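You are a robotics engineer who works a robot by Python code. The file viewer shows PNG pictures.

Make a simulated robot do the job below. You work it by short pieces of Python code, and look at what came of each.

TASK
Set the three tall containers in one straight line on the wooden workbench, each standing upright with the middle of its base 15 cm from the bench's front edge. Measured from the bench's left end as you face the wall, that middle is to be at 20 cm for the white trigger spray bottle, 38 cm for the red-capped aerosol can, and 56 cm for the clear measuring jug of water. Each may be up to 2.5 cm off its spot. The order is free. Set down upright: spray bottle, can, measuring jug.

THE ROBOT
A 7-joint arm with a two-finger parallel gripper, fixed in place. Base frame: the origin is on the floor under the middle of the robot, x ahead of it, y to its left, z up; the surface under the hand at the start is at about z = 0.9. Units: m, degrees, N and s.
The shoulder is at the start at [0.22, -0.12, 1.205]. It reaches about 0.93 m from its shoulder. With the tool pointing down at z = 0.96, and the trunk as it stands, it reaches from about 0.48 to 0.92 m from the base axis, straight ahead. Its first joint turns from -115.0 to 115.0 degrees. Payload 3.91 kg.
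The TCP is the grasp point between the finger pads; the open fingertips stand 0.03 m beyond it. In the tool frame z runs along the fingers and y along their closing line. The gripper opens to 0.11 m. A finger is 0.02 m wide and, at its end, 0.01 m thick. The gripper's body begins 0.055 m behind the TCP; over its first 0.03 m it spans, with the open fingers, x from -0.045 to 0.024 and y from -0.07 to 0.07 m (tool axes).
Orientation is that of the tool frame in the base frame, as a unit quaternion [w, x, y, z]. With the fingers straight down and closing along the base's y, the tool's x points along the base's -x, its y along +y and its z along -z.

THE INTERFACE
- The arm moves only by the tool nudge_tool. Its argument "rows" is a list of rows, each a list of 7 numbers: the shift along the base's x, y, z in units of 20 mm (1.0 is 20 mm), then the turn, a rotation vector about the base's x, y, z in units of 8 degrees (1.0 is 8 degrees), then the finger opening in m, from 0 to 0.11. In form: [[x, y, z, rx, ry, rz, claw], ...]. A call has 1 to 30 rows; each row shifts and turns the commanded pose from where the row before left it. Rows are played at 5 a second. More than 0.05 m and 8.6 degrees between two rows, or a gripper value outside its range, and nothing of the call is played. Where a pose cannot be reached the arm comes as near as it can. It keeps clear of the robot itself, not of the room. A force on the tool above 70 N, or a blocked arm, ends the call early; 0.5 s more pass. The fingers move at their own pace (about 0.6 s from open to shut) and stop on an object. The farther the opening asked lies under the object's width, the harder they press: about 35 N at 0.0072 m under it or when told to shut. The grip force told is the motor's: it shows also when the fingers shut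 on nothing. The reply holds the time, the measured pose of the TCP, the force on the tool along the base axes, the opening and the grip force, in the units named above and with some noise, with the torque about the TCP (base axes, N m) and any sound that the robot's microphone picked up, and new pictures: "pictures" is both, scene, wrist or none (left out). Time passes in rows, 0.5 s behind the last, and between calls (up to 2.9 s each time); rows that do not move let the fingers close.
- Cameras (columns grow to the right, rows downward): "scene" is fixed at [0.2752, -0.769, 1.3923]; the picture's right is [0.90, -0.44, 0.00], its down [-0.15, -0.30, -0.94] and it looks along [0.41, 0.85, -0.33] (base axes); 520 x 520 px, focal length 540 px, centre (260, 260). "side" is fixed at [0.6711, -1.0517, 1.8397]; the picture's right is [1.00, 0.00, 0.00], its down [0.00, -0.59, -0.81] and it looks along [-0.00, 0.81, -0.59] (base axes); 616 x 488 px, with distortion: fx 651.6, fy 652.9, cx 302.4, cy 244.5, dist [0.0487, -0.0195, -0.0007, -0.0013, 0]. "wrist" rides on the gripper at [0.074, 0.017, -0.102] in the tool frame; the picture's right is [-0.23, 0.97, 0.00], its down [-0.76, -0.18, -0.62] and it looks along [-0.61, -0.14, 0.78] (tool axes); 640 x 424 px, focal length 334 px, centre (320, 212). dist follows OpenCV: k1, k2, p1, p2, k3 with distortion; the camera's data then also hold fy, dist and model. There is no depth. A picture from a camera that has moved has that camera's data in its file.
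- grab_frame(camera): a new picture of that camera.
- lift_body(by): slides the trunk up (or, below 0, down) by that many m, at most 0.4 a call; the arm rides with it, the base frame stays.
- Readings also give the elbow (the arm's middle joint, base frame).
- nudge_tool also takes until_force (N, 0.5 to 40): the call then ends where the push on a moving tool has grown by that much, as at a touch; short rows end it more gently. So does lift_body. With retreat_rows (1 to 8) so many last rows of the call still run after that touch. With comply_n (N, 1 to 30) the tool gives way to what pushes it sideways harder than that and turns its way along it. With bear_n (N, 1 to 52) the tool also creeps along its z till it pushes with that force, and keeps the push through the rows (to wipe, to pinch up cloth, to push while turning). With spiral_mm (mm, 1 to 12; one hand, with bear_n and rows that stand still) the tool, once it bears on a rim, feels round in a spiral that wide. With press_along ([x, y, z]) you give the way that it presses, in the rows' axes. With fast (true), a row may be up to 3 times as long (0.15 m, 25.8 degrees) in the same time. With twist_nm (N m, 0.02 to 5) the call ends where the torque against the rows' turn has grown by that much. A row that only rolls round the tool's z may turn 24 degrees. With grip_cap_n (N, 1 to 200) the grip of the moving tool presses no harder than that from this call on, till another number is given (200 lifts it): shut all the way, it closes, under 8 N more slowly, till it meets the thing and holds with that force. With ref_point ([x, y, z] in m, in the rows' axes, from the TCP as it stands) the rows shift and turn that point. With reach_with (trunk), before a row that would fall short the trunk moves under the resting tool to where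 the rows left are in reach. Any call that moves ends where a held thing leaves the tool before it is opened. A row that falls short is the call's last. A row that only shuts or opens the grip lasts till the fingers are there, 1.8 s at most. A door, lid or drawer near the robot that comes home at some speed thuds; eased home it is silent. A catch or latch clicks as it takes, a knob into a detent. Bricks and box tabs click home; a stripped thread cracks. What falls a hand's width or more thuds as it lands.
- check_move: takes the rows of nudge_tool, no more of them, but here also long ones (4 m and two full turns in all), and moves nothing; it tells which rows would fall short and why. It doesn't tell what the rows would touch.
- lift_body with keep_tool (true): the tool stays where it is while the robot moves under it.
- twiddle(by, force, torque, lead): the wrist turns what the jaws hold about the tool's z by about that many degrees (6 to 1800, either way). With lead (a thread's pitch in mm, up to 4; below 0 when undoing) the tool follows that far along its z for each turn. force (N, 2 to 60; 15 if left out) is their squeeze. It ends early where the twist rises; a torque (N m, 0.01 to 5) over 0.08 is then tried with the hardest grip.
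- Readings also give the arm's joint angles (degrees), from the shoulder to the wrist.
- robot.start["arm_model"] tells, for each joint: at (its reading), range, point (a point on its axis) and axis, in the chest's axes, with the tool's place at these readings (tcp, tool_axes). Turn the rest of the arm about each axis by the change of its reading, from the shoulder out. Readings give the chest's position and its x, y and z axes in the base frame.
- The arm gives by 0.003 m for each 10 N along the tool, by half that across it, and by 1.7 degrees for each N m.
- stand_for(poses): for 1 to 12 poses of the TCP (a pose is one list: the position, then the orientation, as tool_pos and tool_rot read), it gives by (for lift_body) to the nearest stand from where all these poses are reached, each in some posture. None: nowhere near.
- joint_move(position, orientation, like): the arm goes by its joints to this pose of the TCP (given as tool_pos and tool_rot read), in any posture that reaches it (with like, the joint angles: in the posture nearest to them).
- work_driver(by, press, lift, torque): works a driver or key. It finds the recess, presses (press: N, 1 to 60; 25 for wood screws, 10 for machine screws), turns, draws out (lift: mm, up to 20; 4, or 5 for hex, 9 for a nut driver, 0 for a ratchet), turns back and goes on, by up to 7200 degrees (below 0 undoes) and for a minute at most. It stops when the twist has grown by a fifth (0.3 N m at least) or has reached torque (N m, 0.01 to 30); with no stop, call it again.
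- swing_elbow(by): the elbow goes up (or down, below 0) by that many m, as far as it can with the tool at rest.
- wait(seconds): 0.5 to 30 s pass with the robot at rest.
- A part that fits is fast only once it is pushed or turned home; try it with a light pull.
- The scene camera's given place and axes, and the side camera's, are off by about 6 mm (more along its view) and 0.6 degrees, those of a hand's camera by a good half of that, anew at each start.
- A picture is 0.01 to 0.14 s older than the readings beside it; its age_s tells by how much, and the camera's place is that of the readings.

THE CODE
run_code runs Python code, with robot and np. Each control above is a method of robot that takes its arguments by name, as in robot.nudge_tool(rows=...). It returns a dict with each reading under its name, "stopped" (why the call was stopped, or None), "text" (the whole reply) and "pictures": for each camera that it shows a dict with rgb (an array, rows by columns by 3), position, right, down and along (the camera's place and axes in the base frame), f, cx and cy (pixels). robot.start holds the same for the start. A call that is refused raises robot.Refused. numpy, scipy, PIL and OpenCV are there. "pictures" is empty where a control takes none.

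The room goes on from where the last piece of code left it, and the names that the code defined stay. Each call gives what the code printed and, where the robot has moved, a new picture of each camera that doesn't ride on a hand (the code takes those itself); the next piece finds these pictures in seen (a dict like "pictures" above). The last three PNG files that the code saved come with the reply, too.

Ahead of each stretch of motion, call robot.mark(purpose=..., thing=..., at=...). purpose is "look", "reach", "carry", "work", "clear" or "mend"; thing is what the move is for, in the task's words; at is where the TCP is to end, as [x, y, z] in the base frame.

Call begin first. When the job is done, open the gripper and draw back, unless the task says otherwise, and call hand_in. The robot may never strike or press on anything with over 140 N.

Request:
begin()

```text
The code runs in /workdir/runs/start0.
clock: 0.0
tool_pos: [0.4779, 0.0623, 1.2225]
tool_rot: [-0.001, 0.0, 1.0, -0.001]
contact_force: [0.5, -0.5, 0.1]
torque: [-0.02, -0.01, 0.01]
finger_gap: 0.1102
grip_force: 0.1
joint angles: [-30.2, -3.6, 4.9, 127.8, 0.4, 55.7, 34.9]
elbow: [0.2266, -0.1107, 1.5859]
trunk travel left (down, up): [-0.78, 0.21]
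chest position: [0.2214, -0.0002, 1.2056]
chest axes: [[1.0, 0.0, -0.0006], [0.0, 1.0, 0.0003], [0.0006, -0.0003, 1.0]]
at 0 s; pictures: scene, side
```

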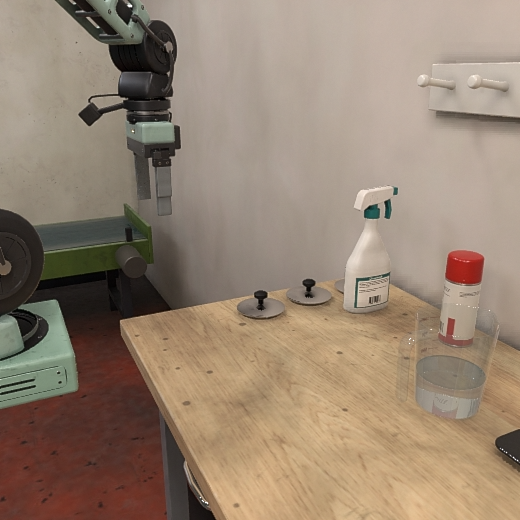

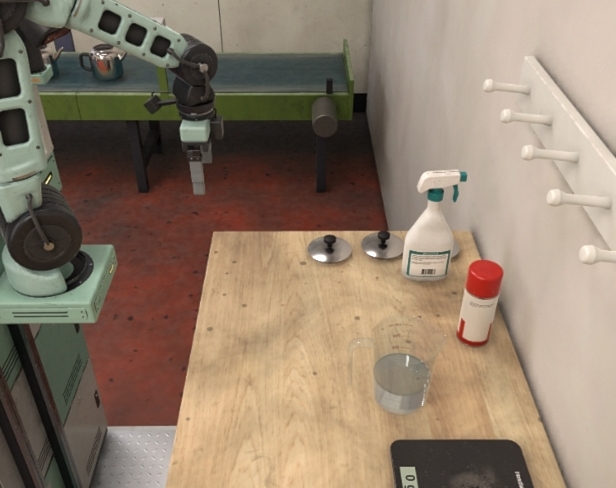

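```python
import numpy as np, cv2
from PIL import Image
s=robot.start
print({k:v for k,v in s.items() if k not in('pictures',)})
for k,p in s['pictures'].items():
    print(k,{a:(b if a!='rgb' else b.shape) for a,b in p.items()})
P0={}
for c in ['scene','side','wrist']:
    r=robot.grab_frame(camera=c)
    P0[c]=r['pictures'][c]
    print(c,{a:(b if a!='rgb' else b.shape) for a,b in P0[c].items()})
    Image.fromarray(P0[c]['rgb']).resize((P0[c]['rgb'].shape[1]*2,P0[c]['rgb'].shape[0]*2),Image.LANCZOS).save(c+'0.png')
```

```text
{'stopped': None, 'text': 'clock: 0.0\ntool_pos: [0.4779, 0.0623, 1.2225]\ntool_rot: [-0.001, 0.0, 1.0, -0.001]\ncontact_force: [0.5, -0.5, 0.1]\ntorque: [-0.02, -0.01, 0.01]\nfinger_gap: 0.1102\ngrip_force: 0.1\njoint angles: [-30.2, -3.6, 4.9, 127.8, 0.4, 55.7, 34.9]\nelbow: [0.2266, -0.1107, 1.5859]\ntrunk travel left (down, up): [-0.78, 0.21]\nchest position: [0.2214, -0.0002, 1.2056]\nchest axes: [[1.0, 0.0, -0.0006], [0.0, 1.0, 0.0003], [0.0006, -0.0003, 1.0]]', 'clock': 0.0, 'tool_pos': [0.4779, 0.0623, 1.2225], 'tool_rot': [-0.001, 0.0, 1.0, -0.001], 'contact_force': [0.5, -0.5, 0.1], 'torque': [-0.02, -0.01, 0.01], 'finger_gap': 0.1102, 'grip_force': 0.1, 'joint angles': [-30.2, -3.6, 4.9, 127.8, 0.4, 55.7, 34.9], 'elbow': [0.2266, -0.1107, 1.5859], 'trunk travel left (down, up)': [-0.78, 0.21], 'chest position': [0.2214, -0.0002, 1.2056], 'chest axes': [[1.0, 0.0, -0.0006], [0.0, 1.0, 0.0003], [0.0006, -0.0003, 1.0]], 'arm_model': {'at': [-30.23, -3.57, 4.92, 127.83, 0.36, 55.73, 34.93], 'range': [[-112.0, 112.0], [-18.0, 155.0], [-147.0, 147.0], [2.0, 147.0], [-164.0, 164.0], [-115.0, 115.0], [-172.0, 172.0]], 'point': [[-0.0007, -0.1196, -0.0996], [-0.0008, -0.1196, 0.0004], [-0.007, -0.1231, 0.1146], [0.0095, -0.1096, 0.3836], [0.1003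, -0.0459, 0.3541], [0.2563, 0.0629, 0.2246], [0.2563, 0.0629, 0.1546]], 'axis': [[0.0006, -0.0003, -1.0], [-0.5035, 0.864, -0.0006], [-0.0544, -0.031, 0.998], [-0.5755, 0.8178, -0.006], [0.6779, 0.473, -0.5628], [-0.5726, 0.8198, -0.0007], [0.0007, -0.0004, -1.0]], 'slides': [False, False, False, False, False, False, False], 'tcp': [0.2564, 0.0629, 0.0196], 'tool_axes': [[-1.0, 0.0, -0.0007], [0.0, 1.0, -0.0004], [0.0007, -0.0004, -1.0]]}}
scene {'position': array([ 0.2752, -0.769 ,  1.3923]), 'right': array([ 0.8981, -0.4397,  0.    ]), 'down': array([-0.1458, -0.2978, -0.9434]), 'along': array([ 0.4148,  0.8473, -0.3316]), 'f': 540.3, 'cx': 260.0, 'cy': 260.0, 'age_s': 0.05, 'rgb': (520, 520, 3)}
wrist {'position': array([0.4033, 0.078 , 1.3254]), 'right': array([ 2.270e-01,  9.738e-01, -6.000e-04]), 'down': array([ 0.7626, -0.1774,  0.622 ]), 'along': array([ 0.6058, -0.1417, -0.7829]), 'f': 333.6, 'cx': 320.0, 'cy': 212.0, 'age_s': 0.023, 'rgb': (424, 640, 3)}
side {'position': array([ 0.6711, -1.0517,  1.8397]), 'right': array([1.    , 0.0015, 0.    ]), 'down': array([ 0.0009, -0.588 , -0.8088]), 'along': array([-0.0012,  0.8088, -0.588 ]), 'f': 651.6, 'cx': 302.4, 'cy': 244.5, 'fy': 652.9, 'dist': array([ 0.0487, -0.0195, -0.0007, -0.0013,  0.    ]), 'model': 'radial', 'age_s': 0.035, 'rgb': (488, 616, 3)}
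scene {'position': array([ 0.2752, -0.769 ,  1.3923]), 'right': array([ 0.8981, -0.4397,  0.    ]), 'down': array([-0.1458, -0.2978, -0.9434]), 'along': array([ 0.4148,  0.8473, -0.3316]), 'f': 540.3, 'cx': 260.0, 'cy': 260.0, 'age_s': 0.05, 'rgb': (520, 520, 3)}
side {'position': array([ 0.6711, -1.0517,  1.8397]), 'right': array([1.    , 0.0015, 0.    ]), 'down': array([ 0.0009, -0.588 , -0.8088]), 'along': array([-0.0012,  0.8088, -0.588 ]), 'f': 651.6, 'cx': 302.4, 'cy': 244.5, 'fy': 652.9, 'dist': array([ 0.0487, -0.0195, -0.0007, -0.0013,  0.    ]), 'model': 'radial', 'age_s': 0.035, 'rgb': (488, 616, 3)}
wrist {'position': array([0.4033, 0.078 , 1.3254]), 'right': array([ 2.270e-01,  9.738e-01, -6.000e-04]), 'down': array([ 0.7626, -0.1774,  0.622 ]), 'along': array([ 0.6058, -0.1417, -0.7829]), 'f': 333.6, 'cx': 320.0, 'cy': 212.0, 'age_s': 0.023, 'rgb': (424, 640, 3)}
at 0 s; pictures: scene0.png, side0.png, wrist0.png
```

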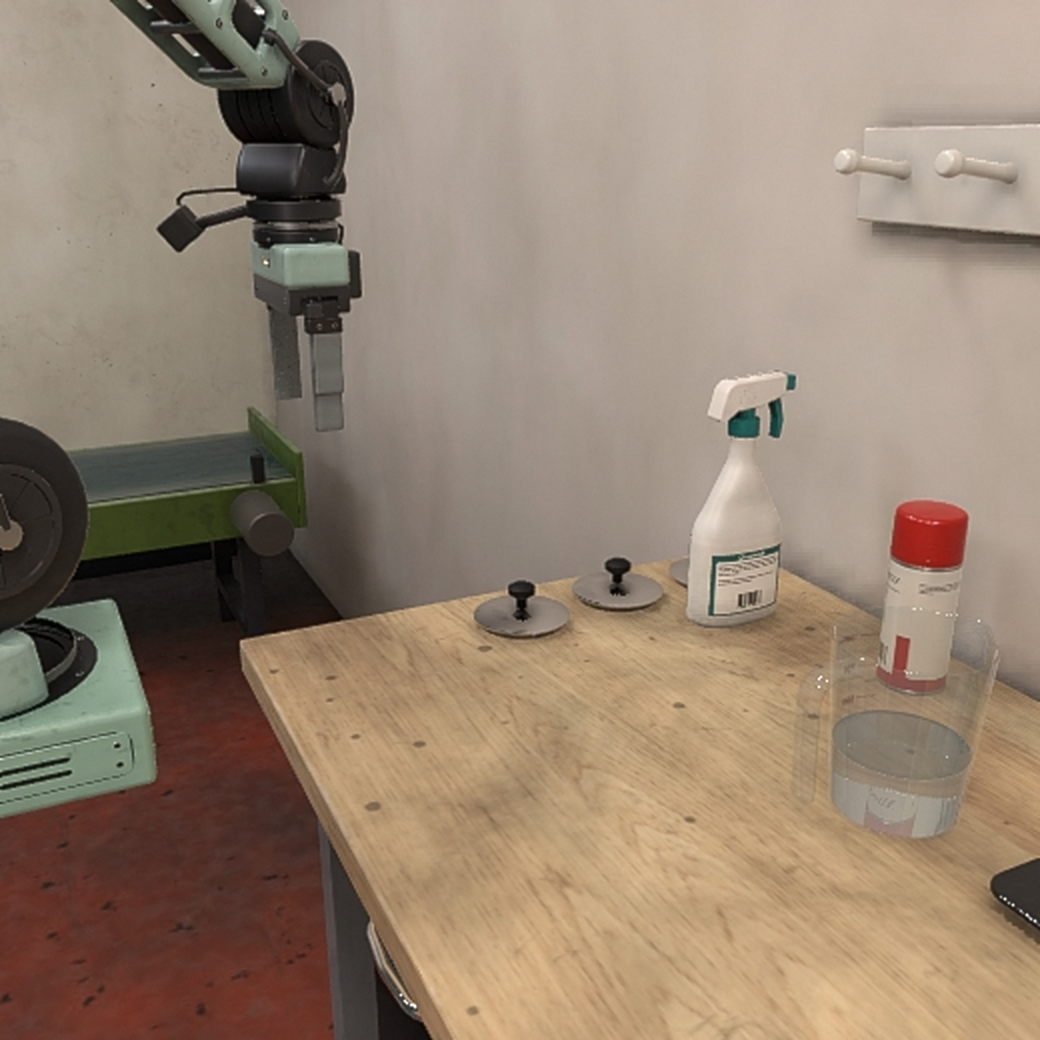

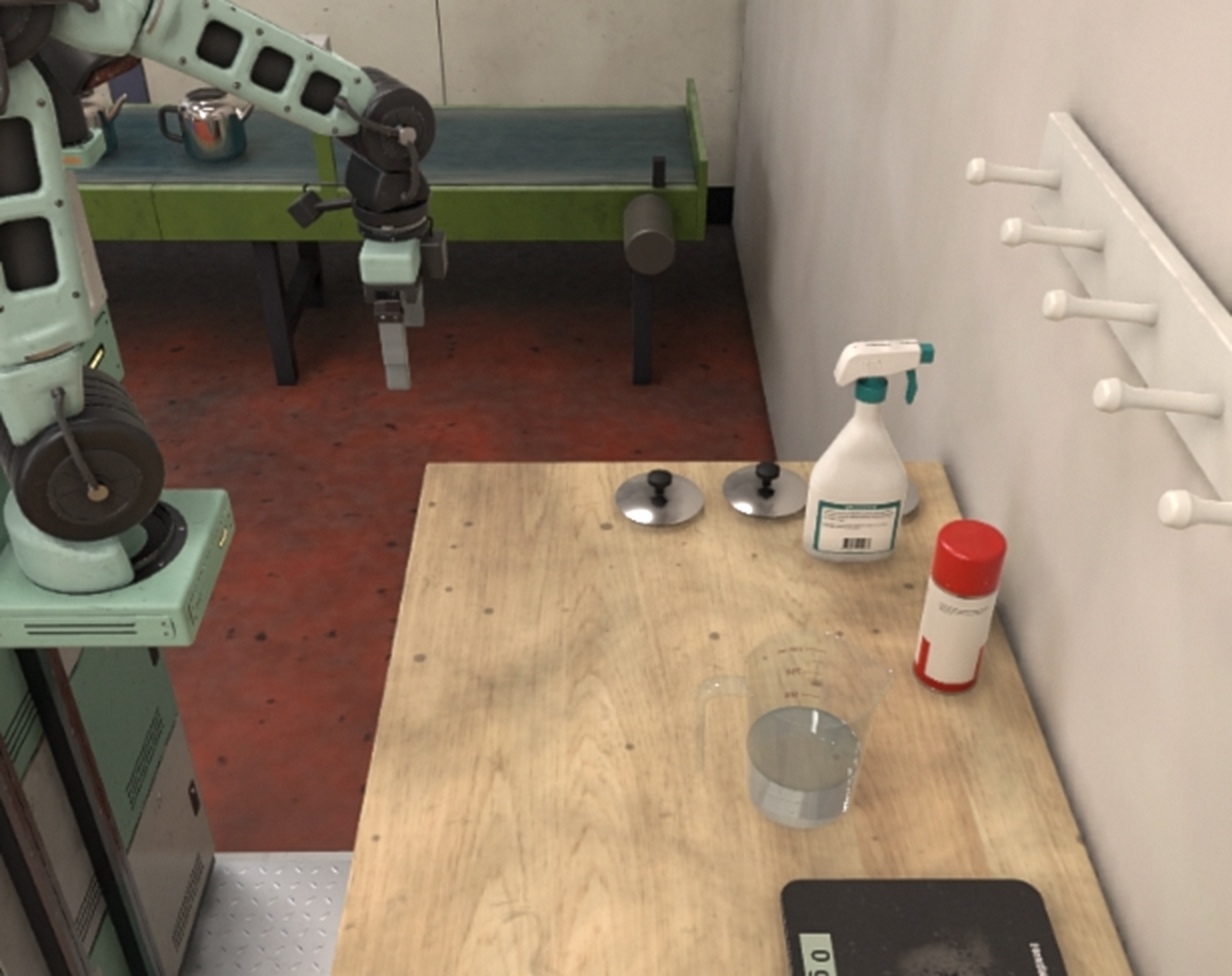

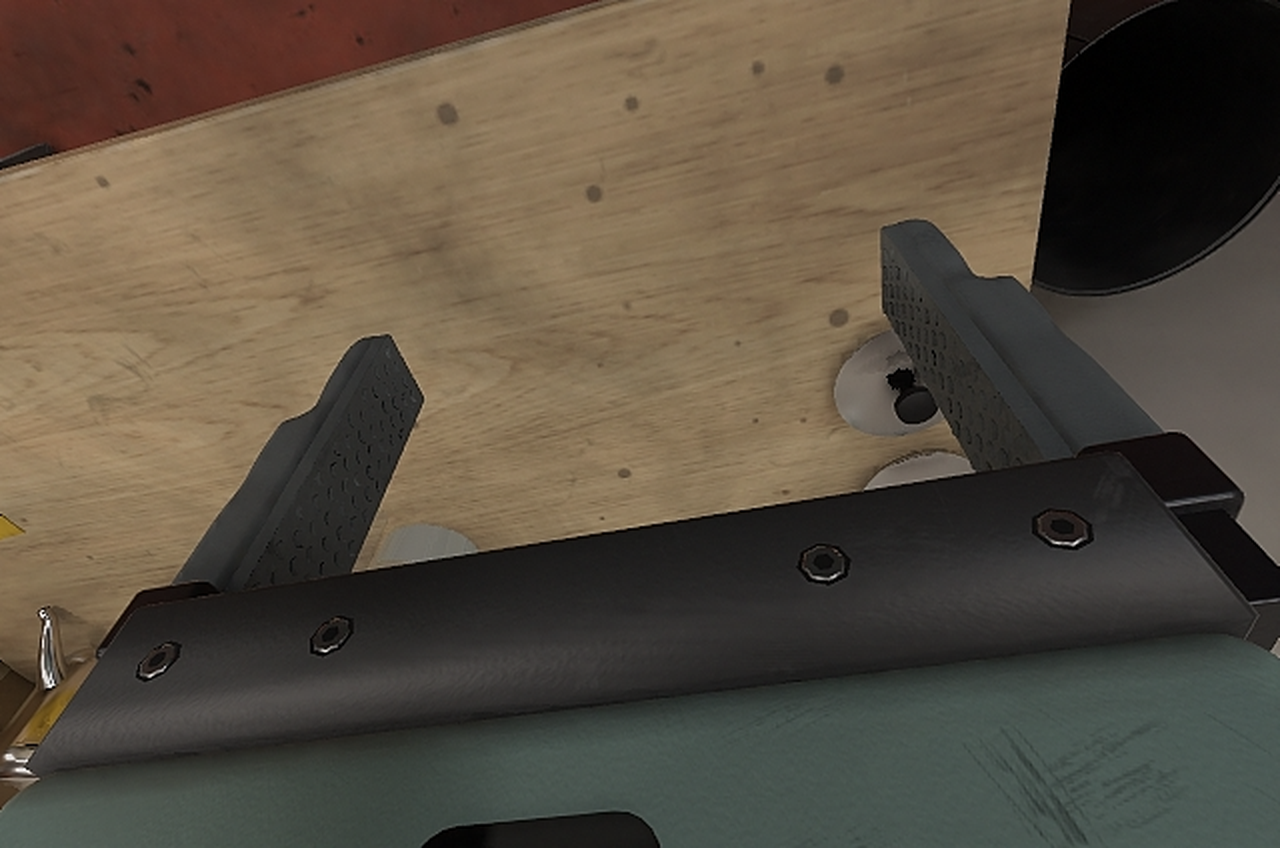

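```python
def ray(p,u,v):
    fx=p['f'];fy=p.get('fy',fx)
    if 'dist' in p:
        K=np.array([[fx,0,p['cx']],[0,fy,p['cy']],[0,0,1]])
        x,y=cv2.undistortPoints(np.array([[[u,v]]],float),K,np.array(p['dist']))[0,0]
    else: x=(u-p['cx'])/fx;y=(v-p['cy'])/fy
    d=p['right']*x+p['down']*y+p['along']
    return np.array(p['position']),d/np.linalg.norm(d)
def proj(p,X):
    X=np.atleast_2d(X)-p['position']
    x=X@p['right']/(X@p['along']);y=X@p['down']/(X@p['along'])
    if 'dist' in p:
        k1,k2,p1,p2,k3=p['dist'];r2=x*x+y*y;q=1+k1*r2+k2*r2*r2+k3*r2**3
        x,y=x*q+2*p1*x*y+p2*(r2+2*x*x),y*q+p1*(r2+2*y*y)+2*p2*x*y
    return np.stack([x*p['f']+p['cx'],y*p.get('fy',p['f'])+p['cy']],1)
def onz(p,u,v,z):
    o,d=ray(p,u,v);return o+d*(z-o[2])/d[2]
def tri(obs):
    A=np.zeros((3,3));b=np.zeros(3);rs=[ray(*o) for o in obs]
    for o,d in rs:
        M=np.eye(3)-np.outer(d,d);A+=M;b+=M@o
    X=np.linalg.solve(A,b)
    return X,[np.linalg.norm(np.cross(X-o,d)) for o,d in rs]
def crop(p,x0,y0,x1,y1,k,name,step=10,gamma=None,pts=None):
    from PIL import ImageDraw
    a=p['rgb'][y0:y1,x0:x1]
    if gamma:
        a=a.astype(float);lo,hi=np.percentile(a,[1,99.5]);a=np.clip((a-lo)/(hi-lo)*255,0,255).astype(np.uint8)
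    im=Image.fromarray(a).resize(((x1-x0)*k,(y1-y0)*k),Image.BICUBIC)
    d=ImageDraw.Draw(im)
    for x in range((x0//step+1)*step,x1,step):
        X=(x-x0+.5)*k;d.line([X,0,X,8],fill=(0,0,255));d.text((X-8,9),str(x),fill=(0,0,255))
    for y in range((y0//step+1)*step,y1,step):
        Y=(y-y0+.5)*k;d.line([0,Y,8,Y],fill=(0,0,255));d.text((9,Y-5),str(y),fill=(0,0,255))
    if pts is not None:
        for u,v in pts:
            X=(u-x0+.5)*k;Y=(v-y0+.5)*k;d.ellipse([X-1.2,Y-1.2,X+1.2,Y+1.2],fill=(0,0,255))
    im.save(name)
np.set_printoptions(precision=4,suppress=True)
sc,sd,wr=P0['scene'],P0['side'],P0['wrist']
F={'k1':((373,806),(419,658),(447,113)),'k2':((419,744),(488,610),(594,193)),'k3':((355,737),(449,589),(631,103)),'k4':((331,678),(470,523),(834,73)),
'k4b':((331,678),(454,546),(757,68)),'k5':((485,648),(606,526),(839,317)),'k6':((679,705),(714,636),(624,473)),'k7':((690,819),(629,746),None),'k8':((472,1010),(375,838),(102,182)),'corner':((241,641),(427,463),None),
'knob1':((521,587),(659,477),(914,405)),'knob2':((617,564),(767,469),None),'cap':((930,514),(972,540),None),'noz':((792,381),(927,353),None)}
for k,v in F.items():
    obs=[(p,a[0]/2-.25,a[1]/2-.25) for p,a in zip((sc,sd,wr),v) if a]
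    print(k,*tri(obs), [onz(*o,0.9)[:2] for o in obs])
crop(sd,335,300,465,425,8,'a.png',gamma=1)
crop(sc,385,290,515,430,8,'b.png',gamma=1)
```

```text
k1 [ 0.4813 -0.0603  0.8992] [np.float64(0.010450969899746147), np.float64(0.005810494993916686), np.float64(0.005453508739993672)] [array([ 0.4902, -0.0667]), array([ 0.476 , -0.0568]), array([ 0.4762, -0.0573])]
k2 [0.5475 0.0125 0.8993] [np.float64(0.01098206219791857), np.float64(0.006707706280528583), np.float64(0.00550442513266234)] [array([0.5559, 0.004 ]), array([0.542 , 0.0183]), array([0.5419, 0.015 ])]
k3 [0.5013 0.0483 0.8992] [np.float64(0.010837523877364488), np.float64(0.006073070083794244), np.float64(0.005695792665717087)] [array([0.5098, 0.0395]), array([0.4962, 0.0533]), array([0.4957, 0.0505])]
k4 [0.5138 0.1663 0.8994] [np.float64(0.011971530879766148), np.float64(0.006271834610249312), np.float64(0.007077554966267133)] [array([0.5229, 0.1556]), array([0.5092, 0.1733]), array([0.5067, 0.1677])]
k4b [0.5003 0.1194 0.9146] [np.float64(0.013763189473599629), np.float64(0.006258702197975855), np.float64(0.010021430504940606)] [array([0.5229, 0.1556]), array([0.4944, 0.1297]), array([0.4941, 0.125 ])]
k5 [0.6761 0.1614 0.8983] [np.float64(0.01240030054564192), np.float64(0.007885257606086415), np.float64(0.006158269339255414)] [array([0.6843, 0.1498]), array([0.6701, 0.1677]), array([0.6684, 0.1631])]
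k6 [ 0.7899 -0.0286  0.898 ] [np.float64(0.010521548977835263), np.float64(0.007326675184038604), np.float64(0.005536494180510842)] [array([ 0.7964, -0.0376]), array([ 0.785, -0.023]), array([ 0.7814, -0.025 ])]
k7 [ 0.6934 -0.1989  0.914 ] [np.float64(0.00525686508466982), np.float64(0.005256865084669703)] [array([ 0.7037, -0.1904]), array([ 0.6927, -0.1789])]
k8 [ 0.4684 -0.2903  0.8991] [np.float64(0.007825383663624058), np.float64(0.004509602613203616), np.float64(0.004230849690496674)] [array([ 0.4753, -0.2941]), array([ 0.4643, -0.2882]), array([ 0.4646, -0.2861])]
corner [0.4545 0.2599 0.9165] [np.float64(0.008931673733521729), np.float64(0.008931673733521875)] [array([0.4626, 0.2767]), array([0.4445, 0.2972])]
knob1 [0.7385 0.2039 0.9383] [np.float64(0.01222459382813879), np.float64(0.007918937872009733), np.float64(0.006784451815390957)] [array([0.7885, 0.2781]), array([0.7359, 0.2673]), array([0.7625, 0.2174])]
knob2 [0.8624 0.1966 0.9524] [np.float64(0.00844392127877712), np.float64(0.008443921278777331)] [array([0.9268, 0.2914]), array([0.8717, 0.2847])]
cap [ 1.0149 -0.0947  1.0775] [np.float64(0.007176201604436152), np.float64(0.007176201604436148)] [array([1.4171, 0.2618]), array([1.0952, 0.1419])]
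noz [0.998  0.0908 1.1682] [np.float64(0.009742089742122139), np.float64(0.009742089742122415)] [array([1.8221, 1.0501]), array([1.128, 0.572])]
at 0 s; pictures: a.png, b.png
```

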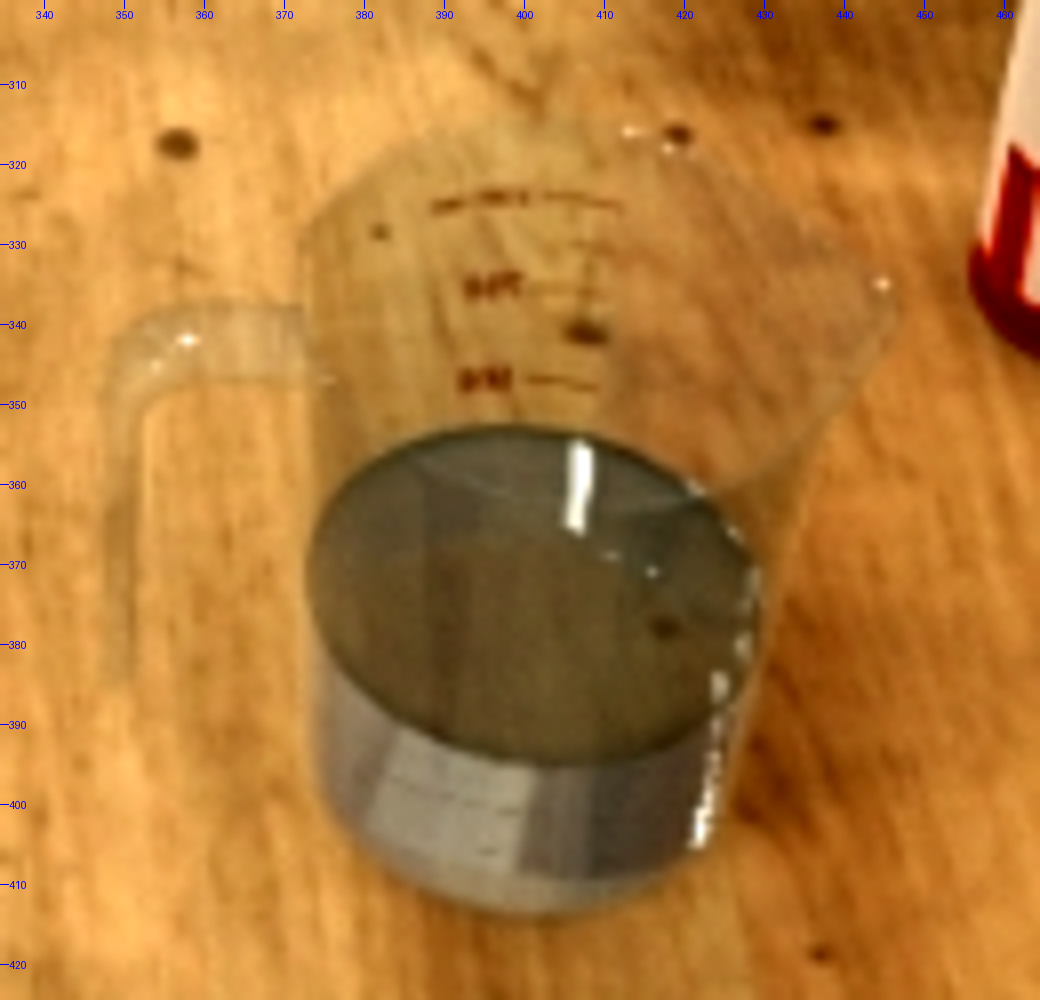

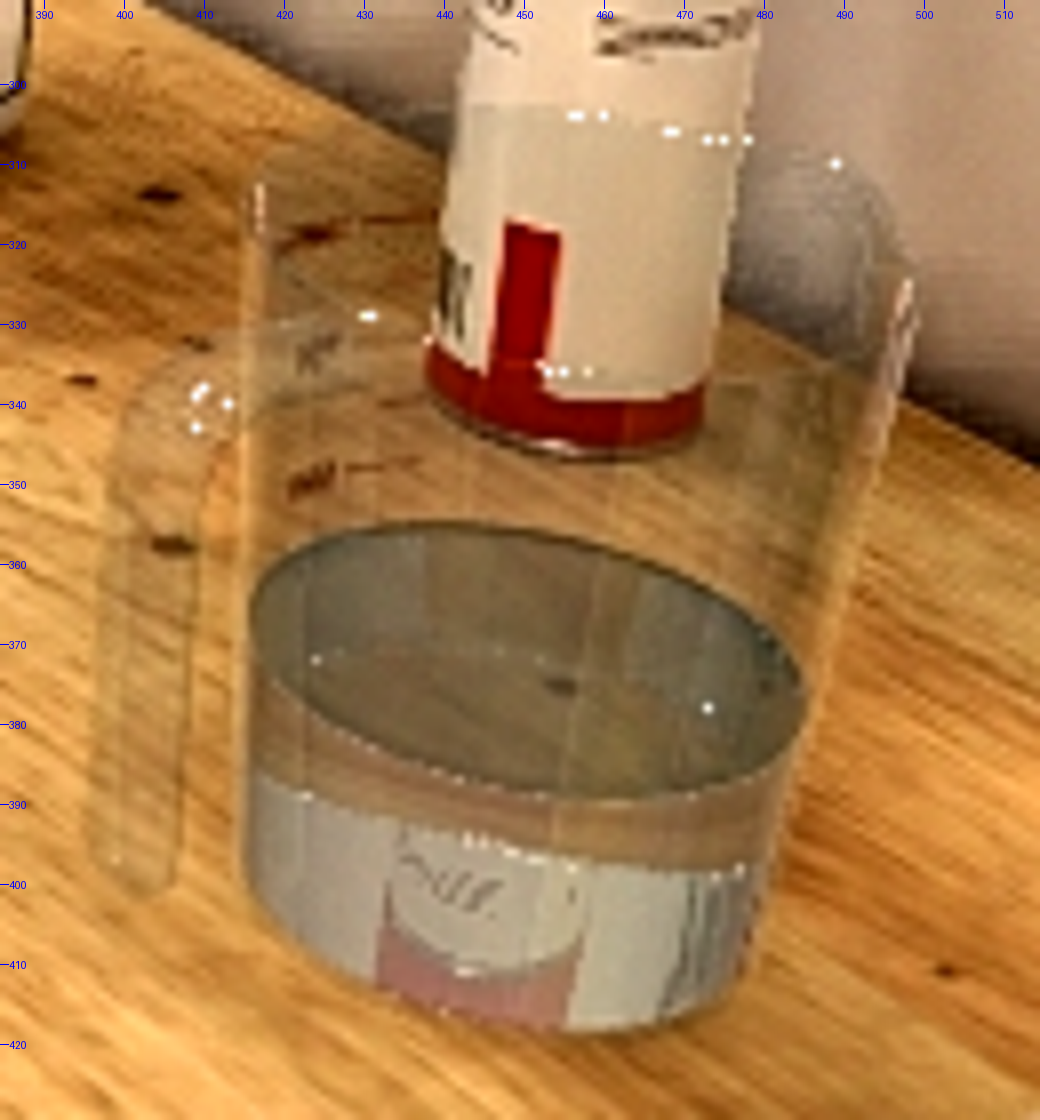

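```python
def avg(c,n=8):
    ps=[robot.grab_frame(camera=c)['pictures'][c] for i in range(n)]
    p=dict(ps[-1]);p['rgb']=np.mean([q['rgb'] for q in ps],0).round().astype(np.uint8);return p
sc,sd,wr=avg('scene'),avg('side'),avg('wrist')
from scipy.spatial.transform import Rotation as Rot
def q2R(q): return Rot.from_quat([q[1],q[2],q[3],q[0]])
def R2q(R):
    q=R.as_quat();return [float(q[3]),float(q[0]),float(q[1]),float(q[2])]
R0=q2R(s['tool_rot']);T0=np.array(s['tool_pos'])
tips=np.array([[a*.01,b*y,.03] for a in(-1,1) for b in(-1,1) for y in(.055,.065)])
W=R0.apply(tips)+T0
crop(sc,120,140,200,230,11,'a.png',pts=proj(sc,W))
crop(sd,165,115,240,205,11,'b.png',pts=proj(sd,W))
crop(wr,120,80,560,280,3,'c.png',step=20,pts=proj(wr,W))
print(np.c_[tips,proj(wr,W),proj(sc,W),proj(sd,W)])
```

```text
[[ -0.01    -0.055    0.03   219.778  200.7237 159.9808 210.9281 206.5177
  191.9136]
 [ -0.01    -0.065    0.03   201.1238 204.3953 161.8816 212.3997 205.8804
  194.689 ]
 [ -0.01     0.055    0.03   448.0084 155.8022 141.422  196.5592 213.0049
  163.6056]
 [ -0.01     0.065    0.03   471.1077 151.2556 139.9227 195.3984 213.5509
  161.218 ]
 [  0.01    -0.055    0.03   201.9303 166.6431 146.8736 212.3555 195.9308
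  191.87  ]
 [  0.01    -0.065    0.03   181.9711 170.9127 148.6545 213.8577 195.2235
  194.6458]
 [  0.01     0.055    0.03   448.302  113.9411 129.5057 197.7051 203.1297
  163.559 ]
 [  0.01     0.065    0.03   473.4637 108.5587 128.1042 196.5229 203.7357
  161.1712]]
at 0 s; pictures: a.png, b.png, c.png
```

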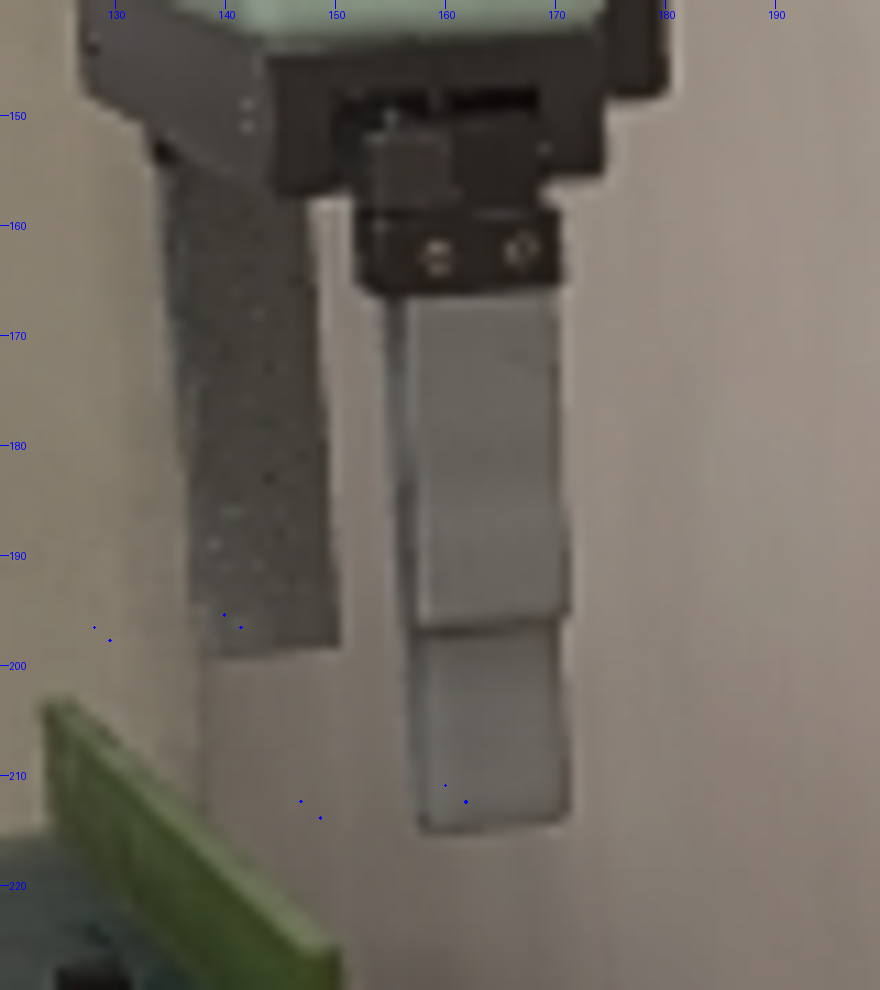

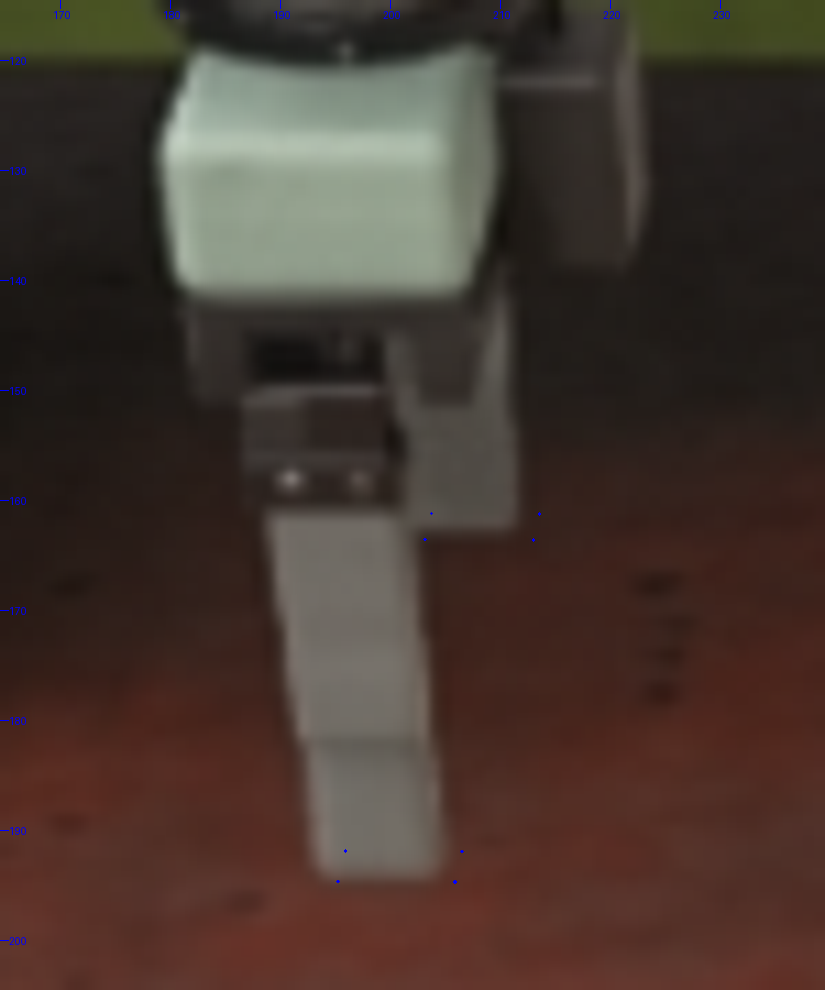

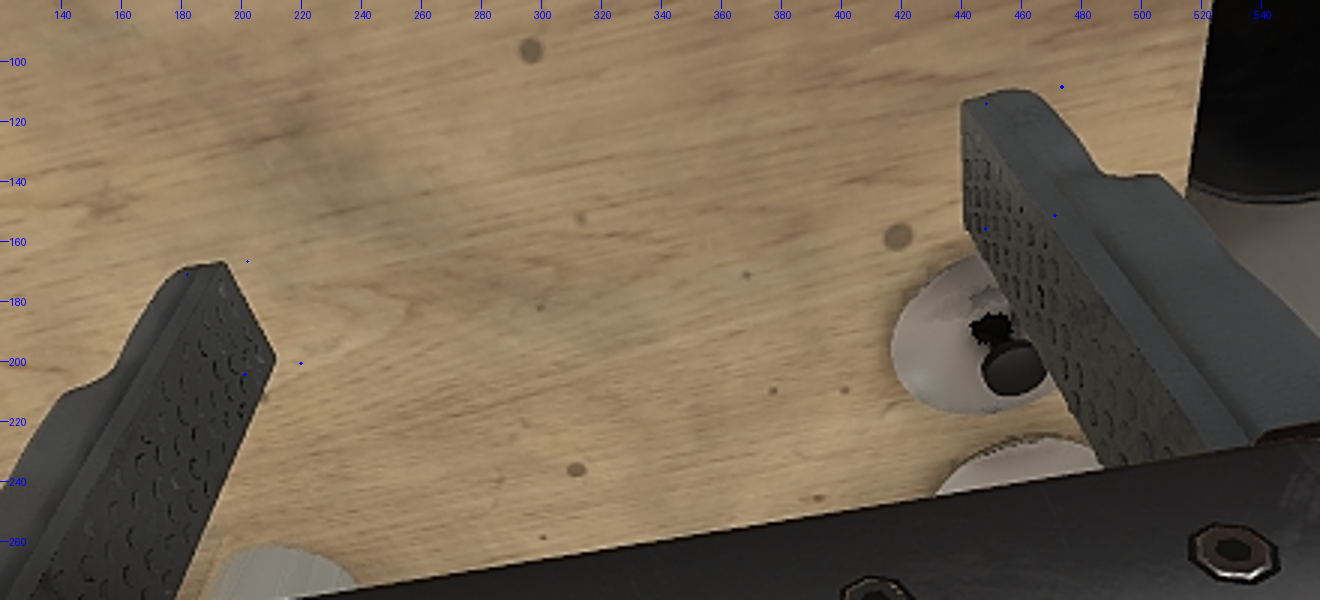

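```python
from scipy.optimize import least_squares
def cen(p,u,v,r=5):
    g=p['rgb'].astype(float).mean(2)
    for it in range(3):
        x,y=int(round(u)),int(round(v));w=g[y-r:y+r+1,x-r:x+r+1]
        bg=np.percentile(w,75);m=np.clip(bg-w-0.45*(bg-w.min()),0,None)
        yy,xx=np.mgrid[y-r:y+r+1,x-r:x+r+1];u,v=(m*xx).sum()/m.sum(),(m*yy).sum()/m.sum()
    return u,v
K={k:F[k] for k in['k1','k2','k3','k4','k5','k6','k7','k8']}
K['k9']=((273,671),(432,504),None)
K['k10']=((327,649),(466,486),None)
del K['k10']
K['k4b']=(None,(454,546),(757,68))
K['k11']=((809,628),(908,586),None)
obsK=[]
for j,(k,v) in enumerate(K.items()):
    for i,(p,a) in enumerate(zip((sc,sd,wr),v)):
        if a: obsK.append((j,i,*cen(p,a[0]/2-.25,a[1]/2-.25,7 if i==2 else 5)))
j=len(K);obsK+= [(j,0,120.3,320.3),(j,1,213.2,231.2)]
nK=j+1
fin=[(0,[.01,-.065,.03],158,215.3),(0,[-.01,-.065,.03],171.3,214),(0,[.01,.055,.03],137.8,199.5),(0,[-.01,.055,.03],150.3,198.3),
(1,[.01,-.065,.03],193.3,194.4),(1,[-.01,-.065,.03],204.2,194.4),(1,[-.01,.055,.03],211.4,162.7),
(2,[.01,-.055,.03],193.7,166.5),(2,[-.01,-.055,.03],211.3,200),(2,[.01,.055,.03],440,113.5),(2,[-.01,.055,.03],440.5,155.5)]
def adj(p,e):
    q=dict(p);B=np.stack([p['right'],p['down'],p['along']],1)
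    q['position']=p['position']+B@e[:3];B2=B@Rot.from_rotvec(e[3:6]).as_matrix()
    q['right'],q['down'],q['along']=B2.T;return q
def res(x):
    cs=[adj(p,x[6*i:6*i+6]) for i,p in enumerate((sc,sd,wr))];z=x[18];XY=x[19:].reshape(-1,2)
    r=[]
    for i,sg in enumerate((1,1,.55)):
        r+=list(x[6*i:6*i+3]/(np.array([.005,.005,.008])*sg))+list(x[6*i+3:6*i+6]/(np.radians(.5)*sg))
    r.append((z-.9)/.005)
    for j,i,u,v in obsK: r+=list((proj(cs[i],[*XY[j],z])[0]-(u,v))/.4)
    for i,t,u,v in fin: r+=list((proj(cs[i],R0.apply(t)+T0)[0]-(u,v))/(.6 if i<2 else 1))
    return np.array(r)
x0=np.r_[np.zeros(18),.9,np.tile([.6,0],nK)]
sol=least_squares(res,x0);x=sol.x
print(sol.cost,x[:18].reshape(3,6),x[18],x[19:].reshape(-1,2),np.round(sol.fun,1))
cov=np.linalg.inv(sol.jac.T@sol.jac);print(np.sqrt(np.diag(cov))[18:])
E={'scene':x[:6],'side':x[6:12],'wrist':x[12:18]};ZB=x[18]
SC,SD,WR=adj(sc,E['scene']),adj(sd,E['side']),adj(wr,E['wrist'])
def ortho(p,name,x0=.4,x1=1.1,y0=-.5,y1=.35,z=None,k=1200):
    z=ZB if z is None else z
    xs=np.arange(x0,x1,1/k);ys=np.arange(y1,y0,-1/k);X,Y=np.meshgrid(xs,ys)
    uv=proj(p,np.c_[X.ravel(),Y.ravel(),np.full(X.size,z)]).astype(np.float32).reshape(*X.shape,2)
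    im=cv2.remap(p['rgb'],uv[...,0],uv[...,1],cv2.INTER_CUBIC)
    for a in np.arange(np.ceil(x0*20)/20,x1,.05):
        cv2.putText(im,'%.2f'%a,(int((a-x0)*k)-14,12),0,.4,(0,255,255))
        for b in np.arange(np.ceil(y0*20)/20,y1,.05):
            cv2.drawMarker(im,(int(round((a-x0)*k)),int(round((y1-b)*k))),(0,0,255),0,6)
            cv2.putText(im,'%.2f'%b,(2,int((y1-b)*k)+4),0,.4,(0,255,255))
    Image.fromarray(im).save(name)
ortho(SC,'a.png');ortho(SD,'b.png');ortho(WR,'c.png')
```

```text
19.15646263703871 [[-0.0033 -0.0011  0.0005  0.0015 -0.0125  0.0003]
 [-0.001  -0.0064  0.0081 -0.0059  0.0024  0.0014]
 [ 0.0039 -0.0005  0.0003 -0.0044 -0.0011 -0.0001]] 0.8985071295345358 [[ 0.4793 -0.055 ]
 [ 0.5449  0.0174]
 [ 0.4986  0.0535]
 [ 0.5103  0.1711]
 [ 0.6723  0.1658]
 [ 0.7866 -0.0232]
 [ 0.6946 -0.178 ]
 [ 0.4669 -0.2848]
 [ 0.461   0.2129]
 [ 0.497   0.1282]
 [ 1.0068  0.0579]
 [ 0.4484  0.294 ]] [-0.7 -0.2  0.1  0.2 -1.4  0.  -0.2 -1.3  1.  -0.7  0.3  0.2  1.4 -0.2
  0.1 -0.9 -0.2 -0.  -0.3  0.3  0.4 -0.  -0.4  0.1 -0.1  0.2  0.3 -0.1
 -0.   0.1 -0.1  0.2  0.8 -0.1 -0.5  0.1  0.   0.6  0.5 -0.4 -0.4  0.1
 -0.1  0.2  0.5 -0.5 -0.3  0.1  0.3  0.  -0.2 -0.2  0.3  0.1  0.2 -0.1
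 -0.2  0.1  0.3 -0.2 -0.5  0.5 -0.  -0.5  0.1 -2.4 -0.9  2.6  2.3 -0.4
 -0.1  0.   0.2  0.2 -0.5 -0.3  0.1  0.4 -0.3 -0.5 -0.  -0.2  0.4 -0.5
  0.1  1.3 -0.2  0.2 -0.2 -0.  -0.7 -0.3 -0.7 -0.4 -0.5 -0.1 -0.3  0.9
  0.2 -0.3 -0.1 -0.4 -0.2]
[0.0015 0.0007 0.001  0.0008 0.001  0.0007 0.001  0.0008 0.0012 0.0012
 0.0014 0.0017 0.0014 0.0015 0.0016 0.001  0.0017 0.0009 0.0018 0.0007
 0.0011 0.0028 0.0022 0.001  0.002 ]
at 0 s; pictures: a.png, b.png, c.png
```

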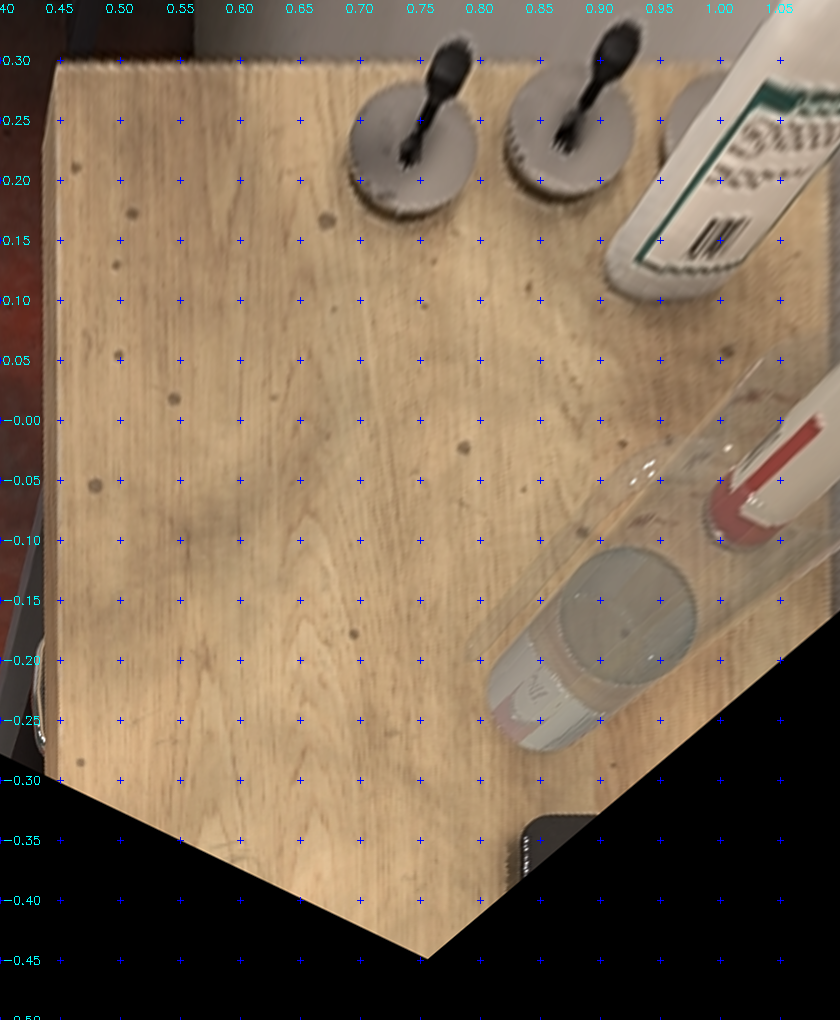

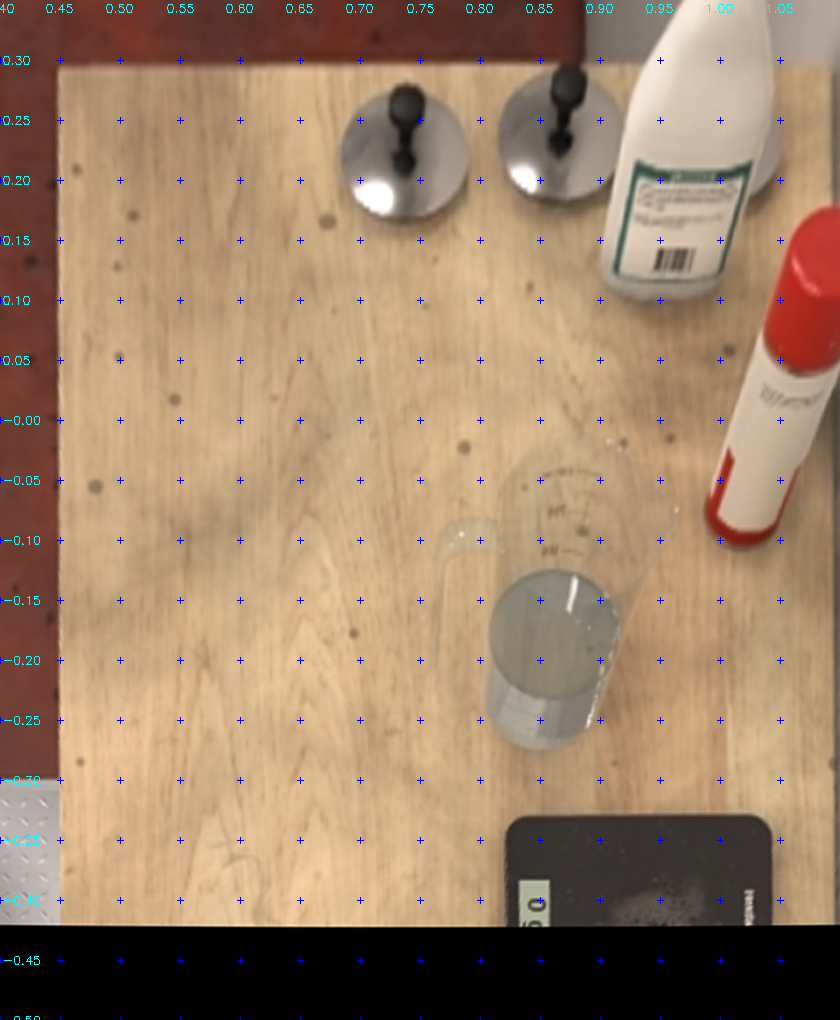

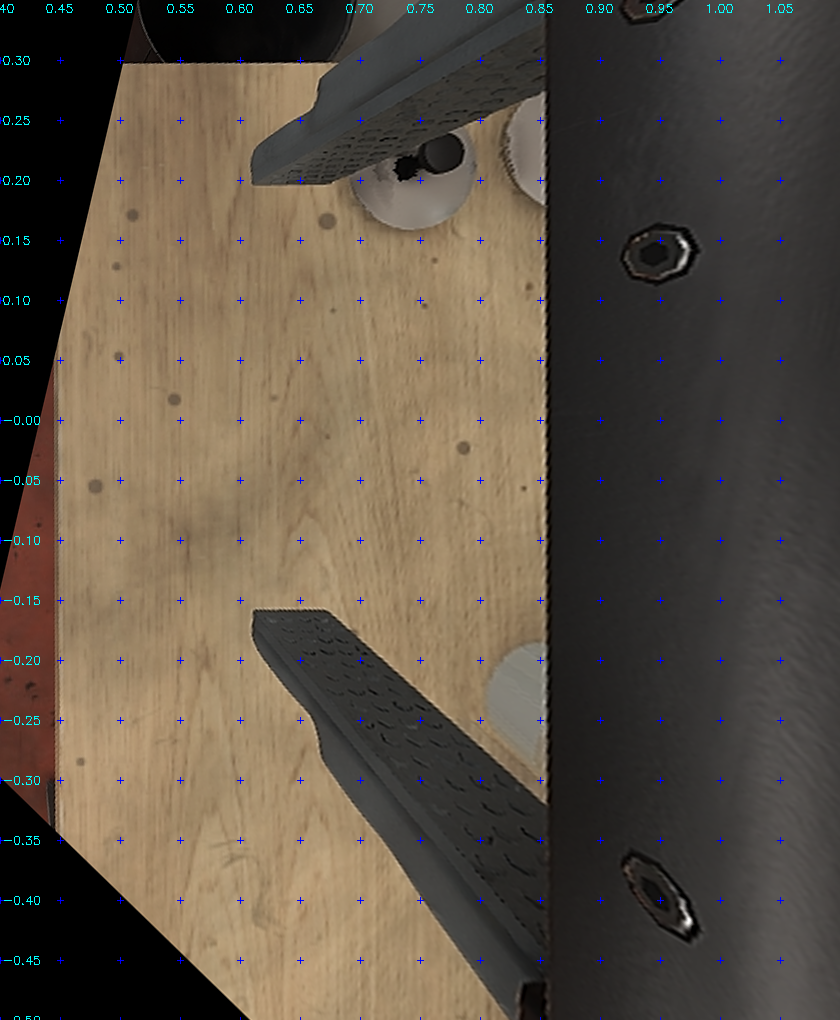

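```python
def circ(c,z,r,n=48): 
    t=np.linspace(0,2*np.pi,n,endpoint=False);return np.c_[c[0]+r*np.cos(t),c[1]+r*np.sin(t),np.full(n,z)]
def T2(a,b,k=1): 
    f=(lambda a:(a[0]/2-.25,a[1]/2-.25)) if k==2 else (lambda a:a)
    X,e=tri([(SC,*f(a)),(SD,*f(b))]);return X,round(e[0],4)
print('cap',T2((931,513),(972,539),2));print('noz',T2((792,381),(927,353),2));print('collar',T2((744,427),(871,391),2))
print('headback',T2((712,415),(838,379),2));print('peg1',T2((846,161),(976,171),2),T2((846,161),(1012,232),2));print('peg2',T2((948,163),(1012,232),2))
print('water',T2((450.5,372),(401,374)));print('spout',T2((490,310),(446,335)));print('handle bottom',T2((401,400),(349.5,384)));print('handle bend',T2((409,339),(357,342)))
jug=np.r_[circ((.851,-.229),ZB,.046),circ((.851,-.229),.955,.049),circ((.851,-.229),1.04,.054)]
can=np.r_[circ((1.018,-.076),ZB,.03),circ((1.018,-.076),1.065,.03)]
crop(SD,335,250,515,425,6,'a.png',gamma=1,pts=proj(SD,np.r_[jug,can]))
crop(SC,385,240,515,430,6,'b.png',gamma=1,pts=proj(SC,np.r_[jug,can]))
crop(SC,325,175,410,325,6,'c1.png');crop(SD,390,150,480,300,6,'c2.png')
Image.fromarray(np.hstack([np.array(Image.open('c1.png')),np.array(Image.open('c2.png'))])).save('c.png')
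import os;os.remove('c1.png');os.remove('c2.png')
```

```text
cap (array([ 1.0188, -0.0751,  1.0692]), np.float64(0.0011))
noz (array([1.0014, 0.1148, 1.1593]), np.float64(0.002))
collar (array([0.95  , 0.1203, 1.1129]), np.float64(0.0003))
headback (array([0.9137, 0.1246, 1.1271]), np.float64(0.0023))
peg1 (array([1.0017, 0.0625, 1.3764]), np.float64(0.0011)) (array([1.0152, 0.0426, 1.3556]), np.float64(0.0302))
peg2 (array([ 1.0027, -0.0607,  1.3761]), np.float64(0.001))
water (array([ 0.8495, -0.2322,  0.9539]), np.float64(0.0008))
spout (array([ 0.9202, -0.2271,  1.0439]), np.float64(0.0024))
handle bottom (array([ 0.7574, -0.2319,  0.929 ]), np.float64(0.0004))
handle bend (array([ 0.7672, -0.2242,  1.026 ]), np.float64(0.001))
at 0 s; pictures: a.png, b.png, c.png
```

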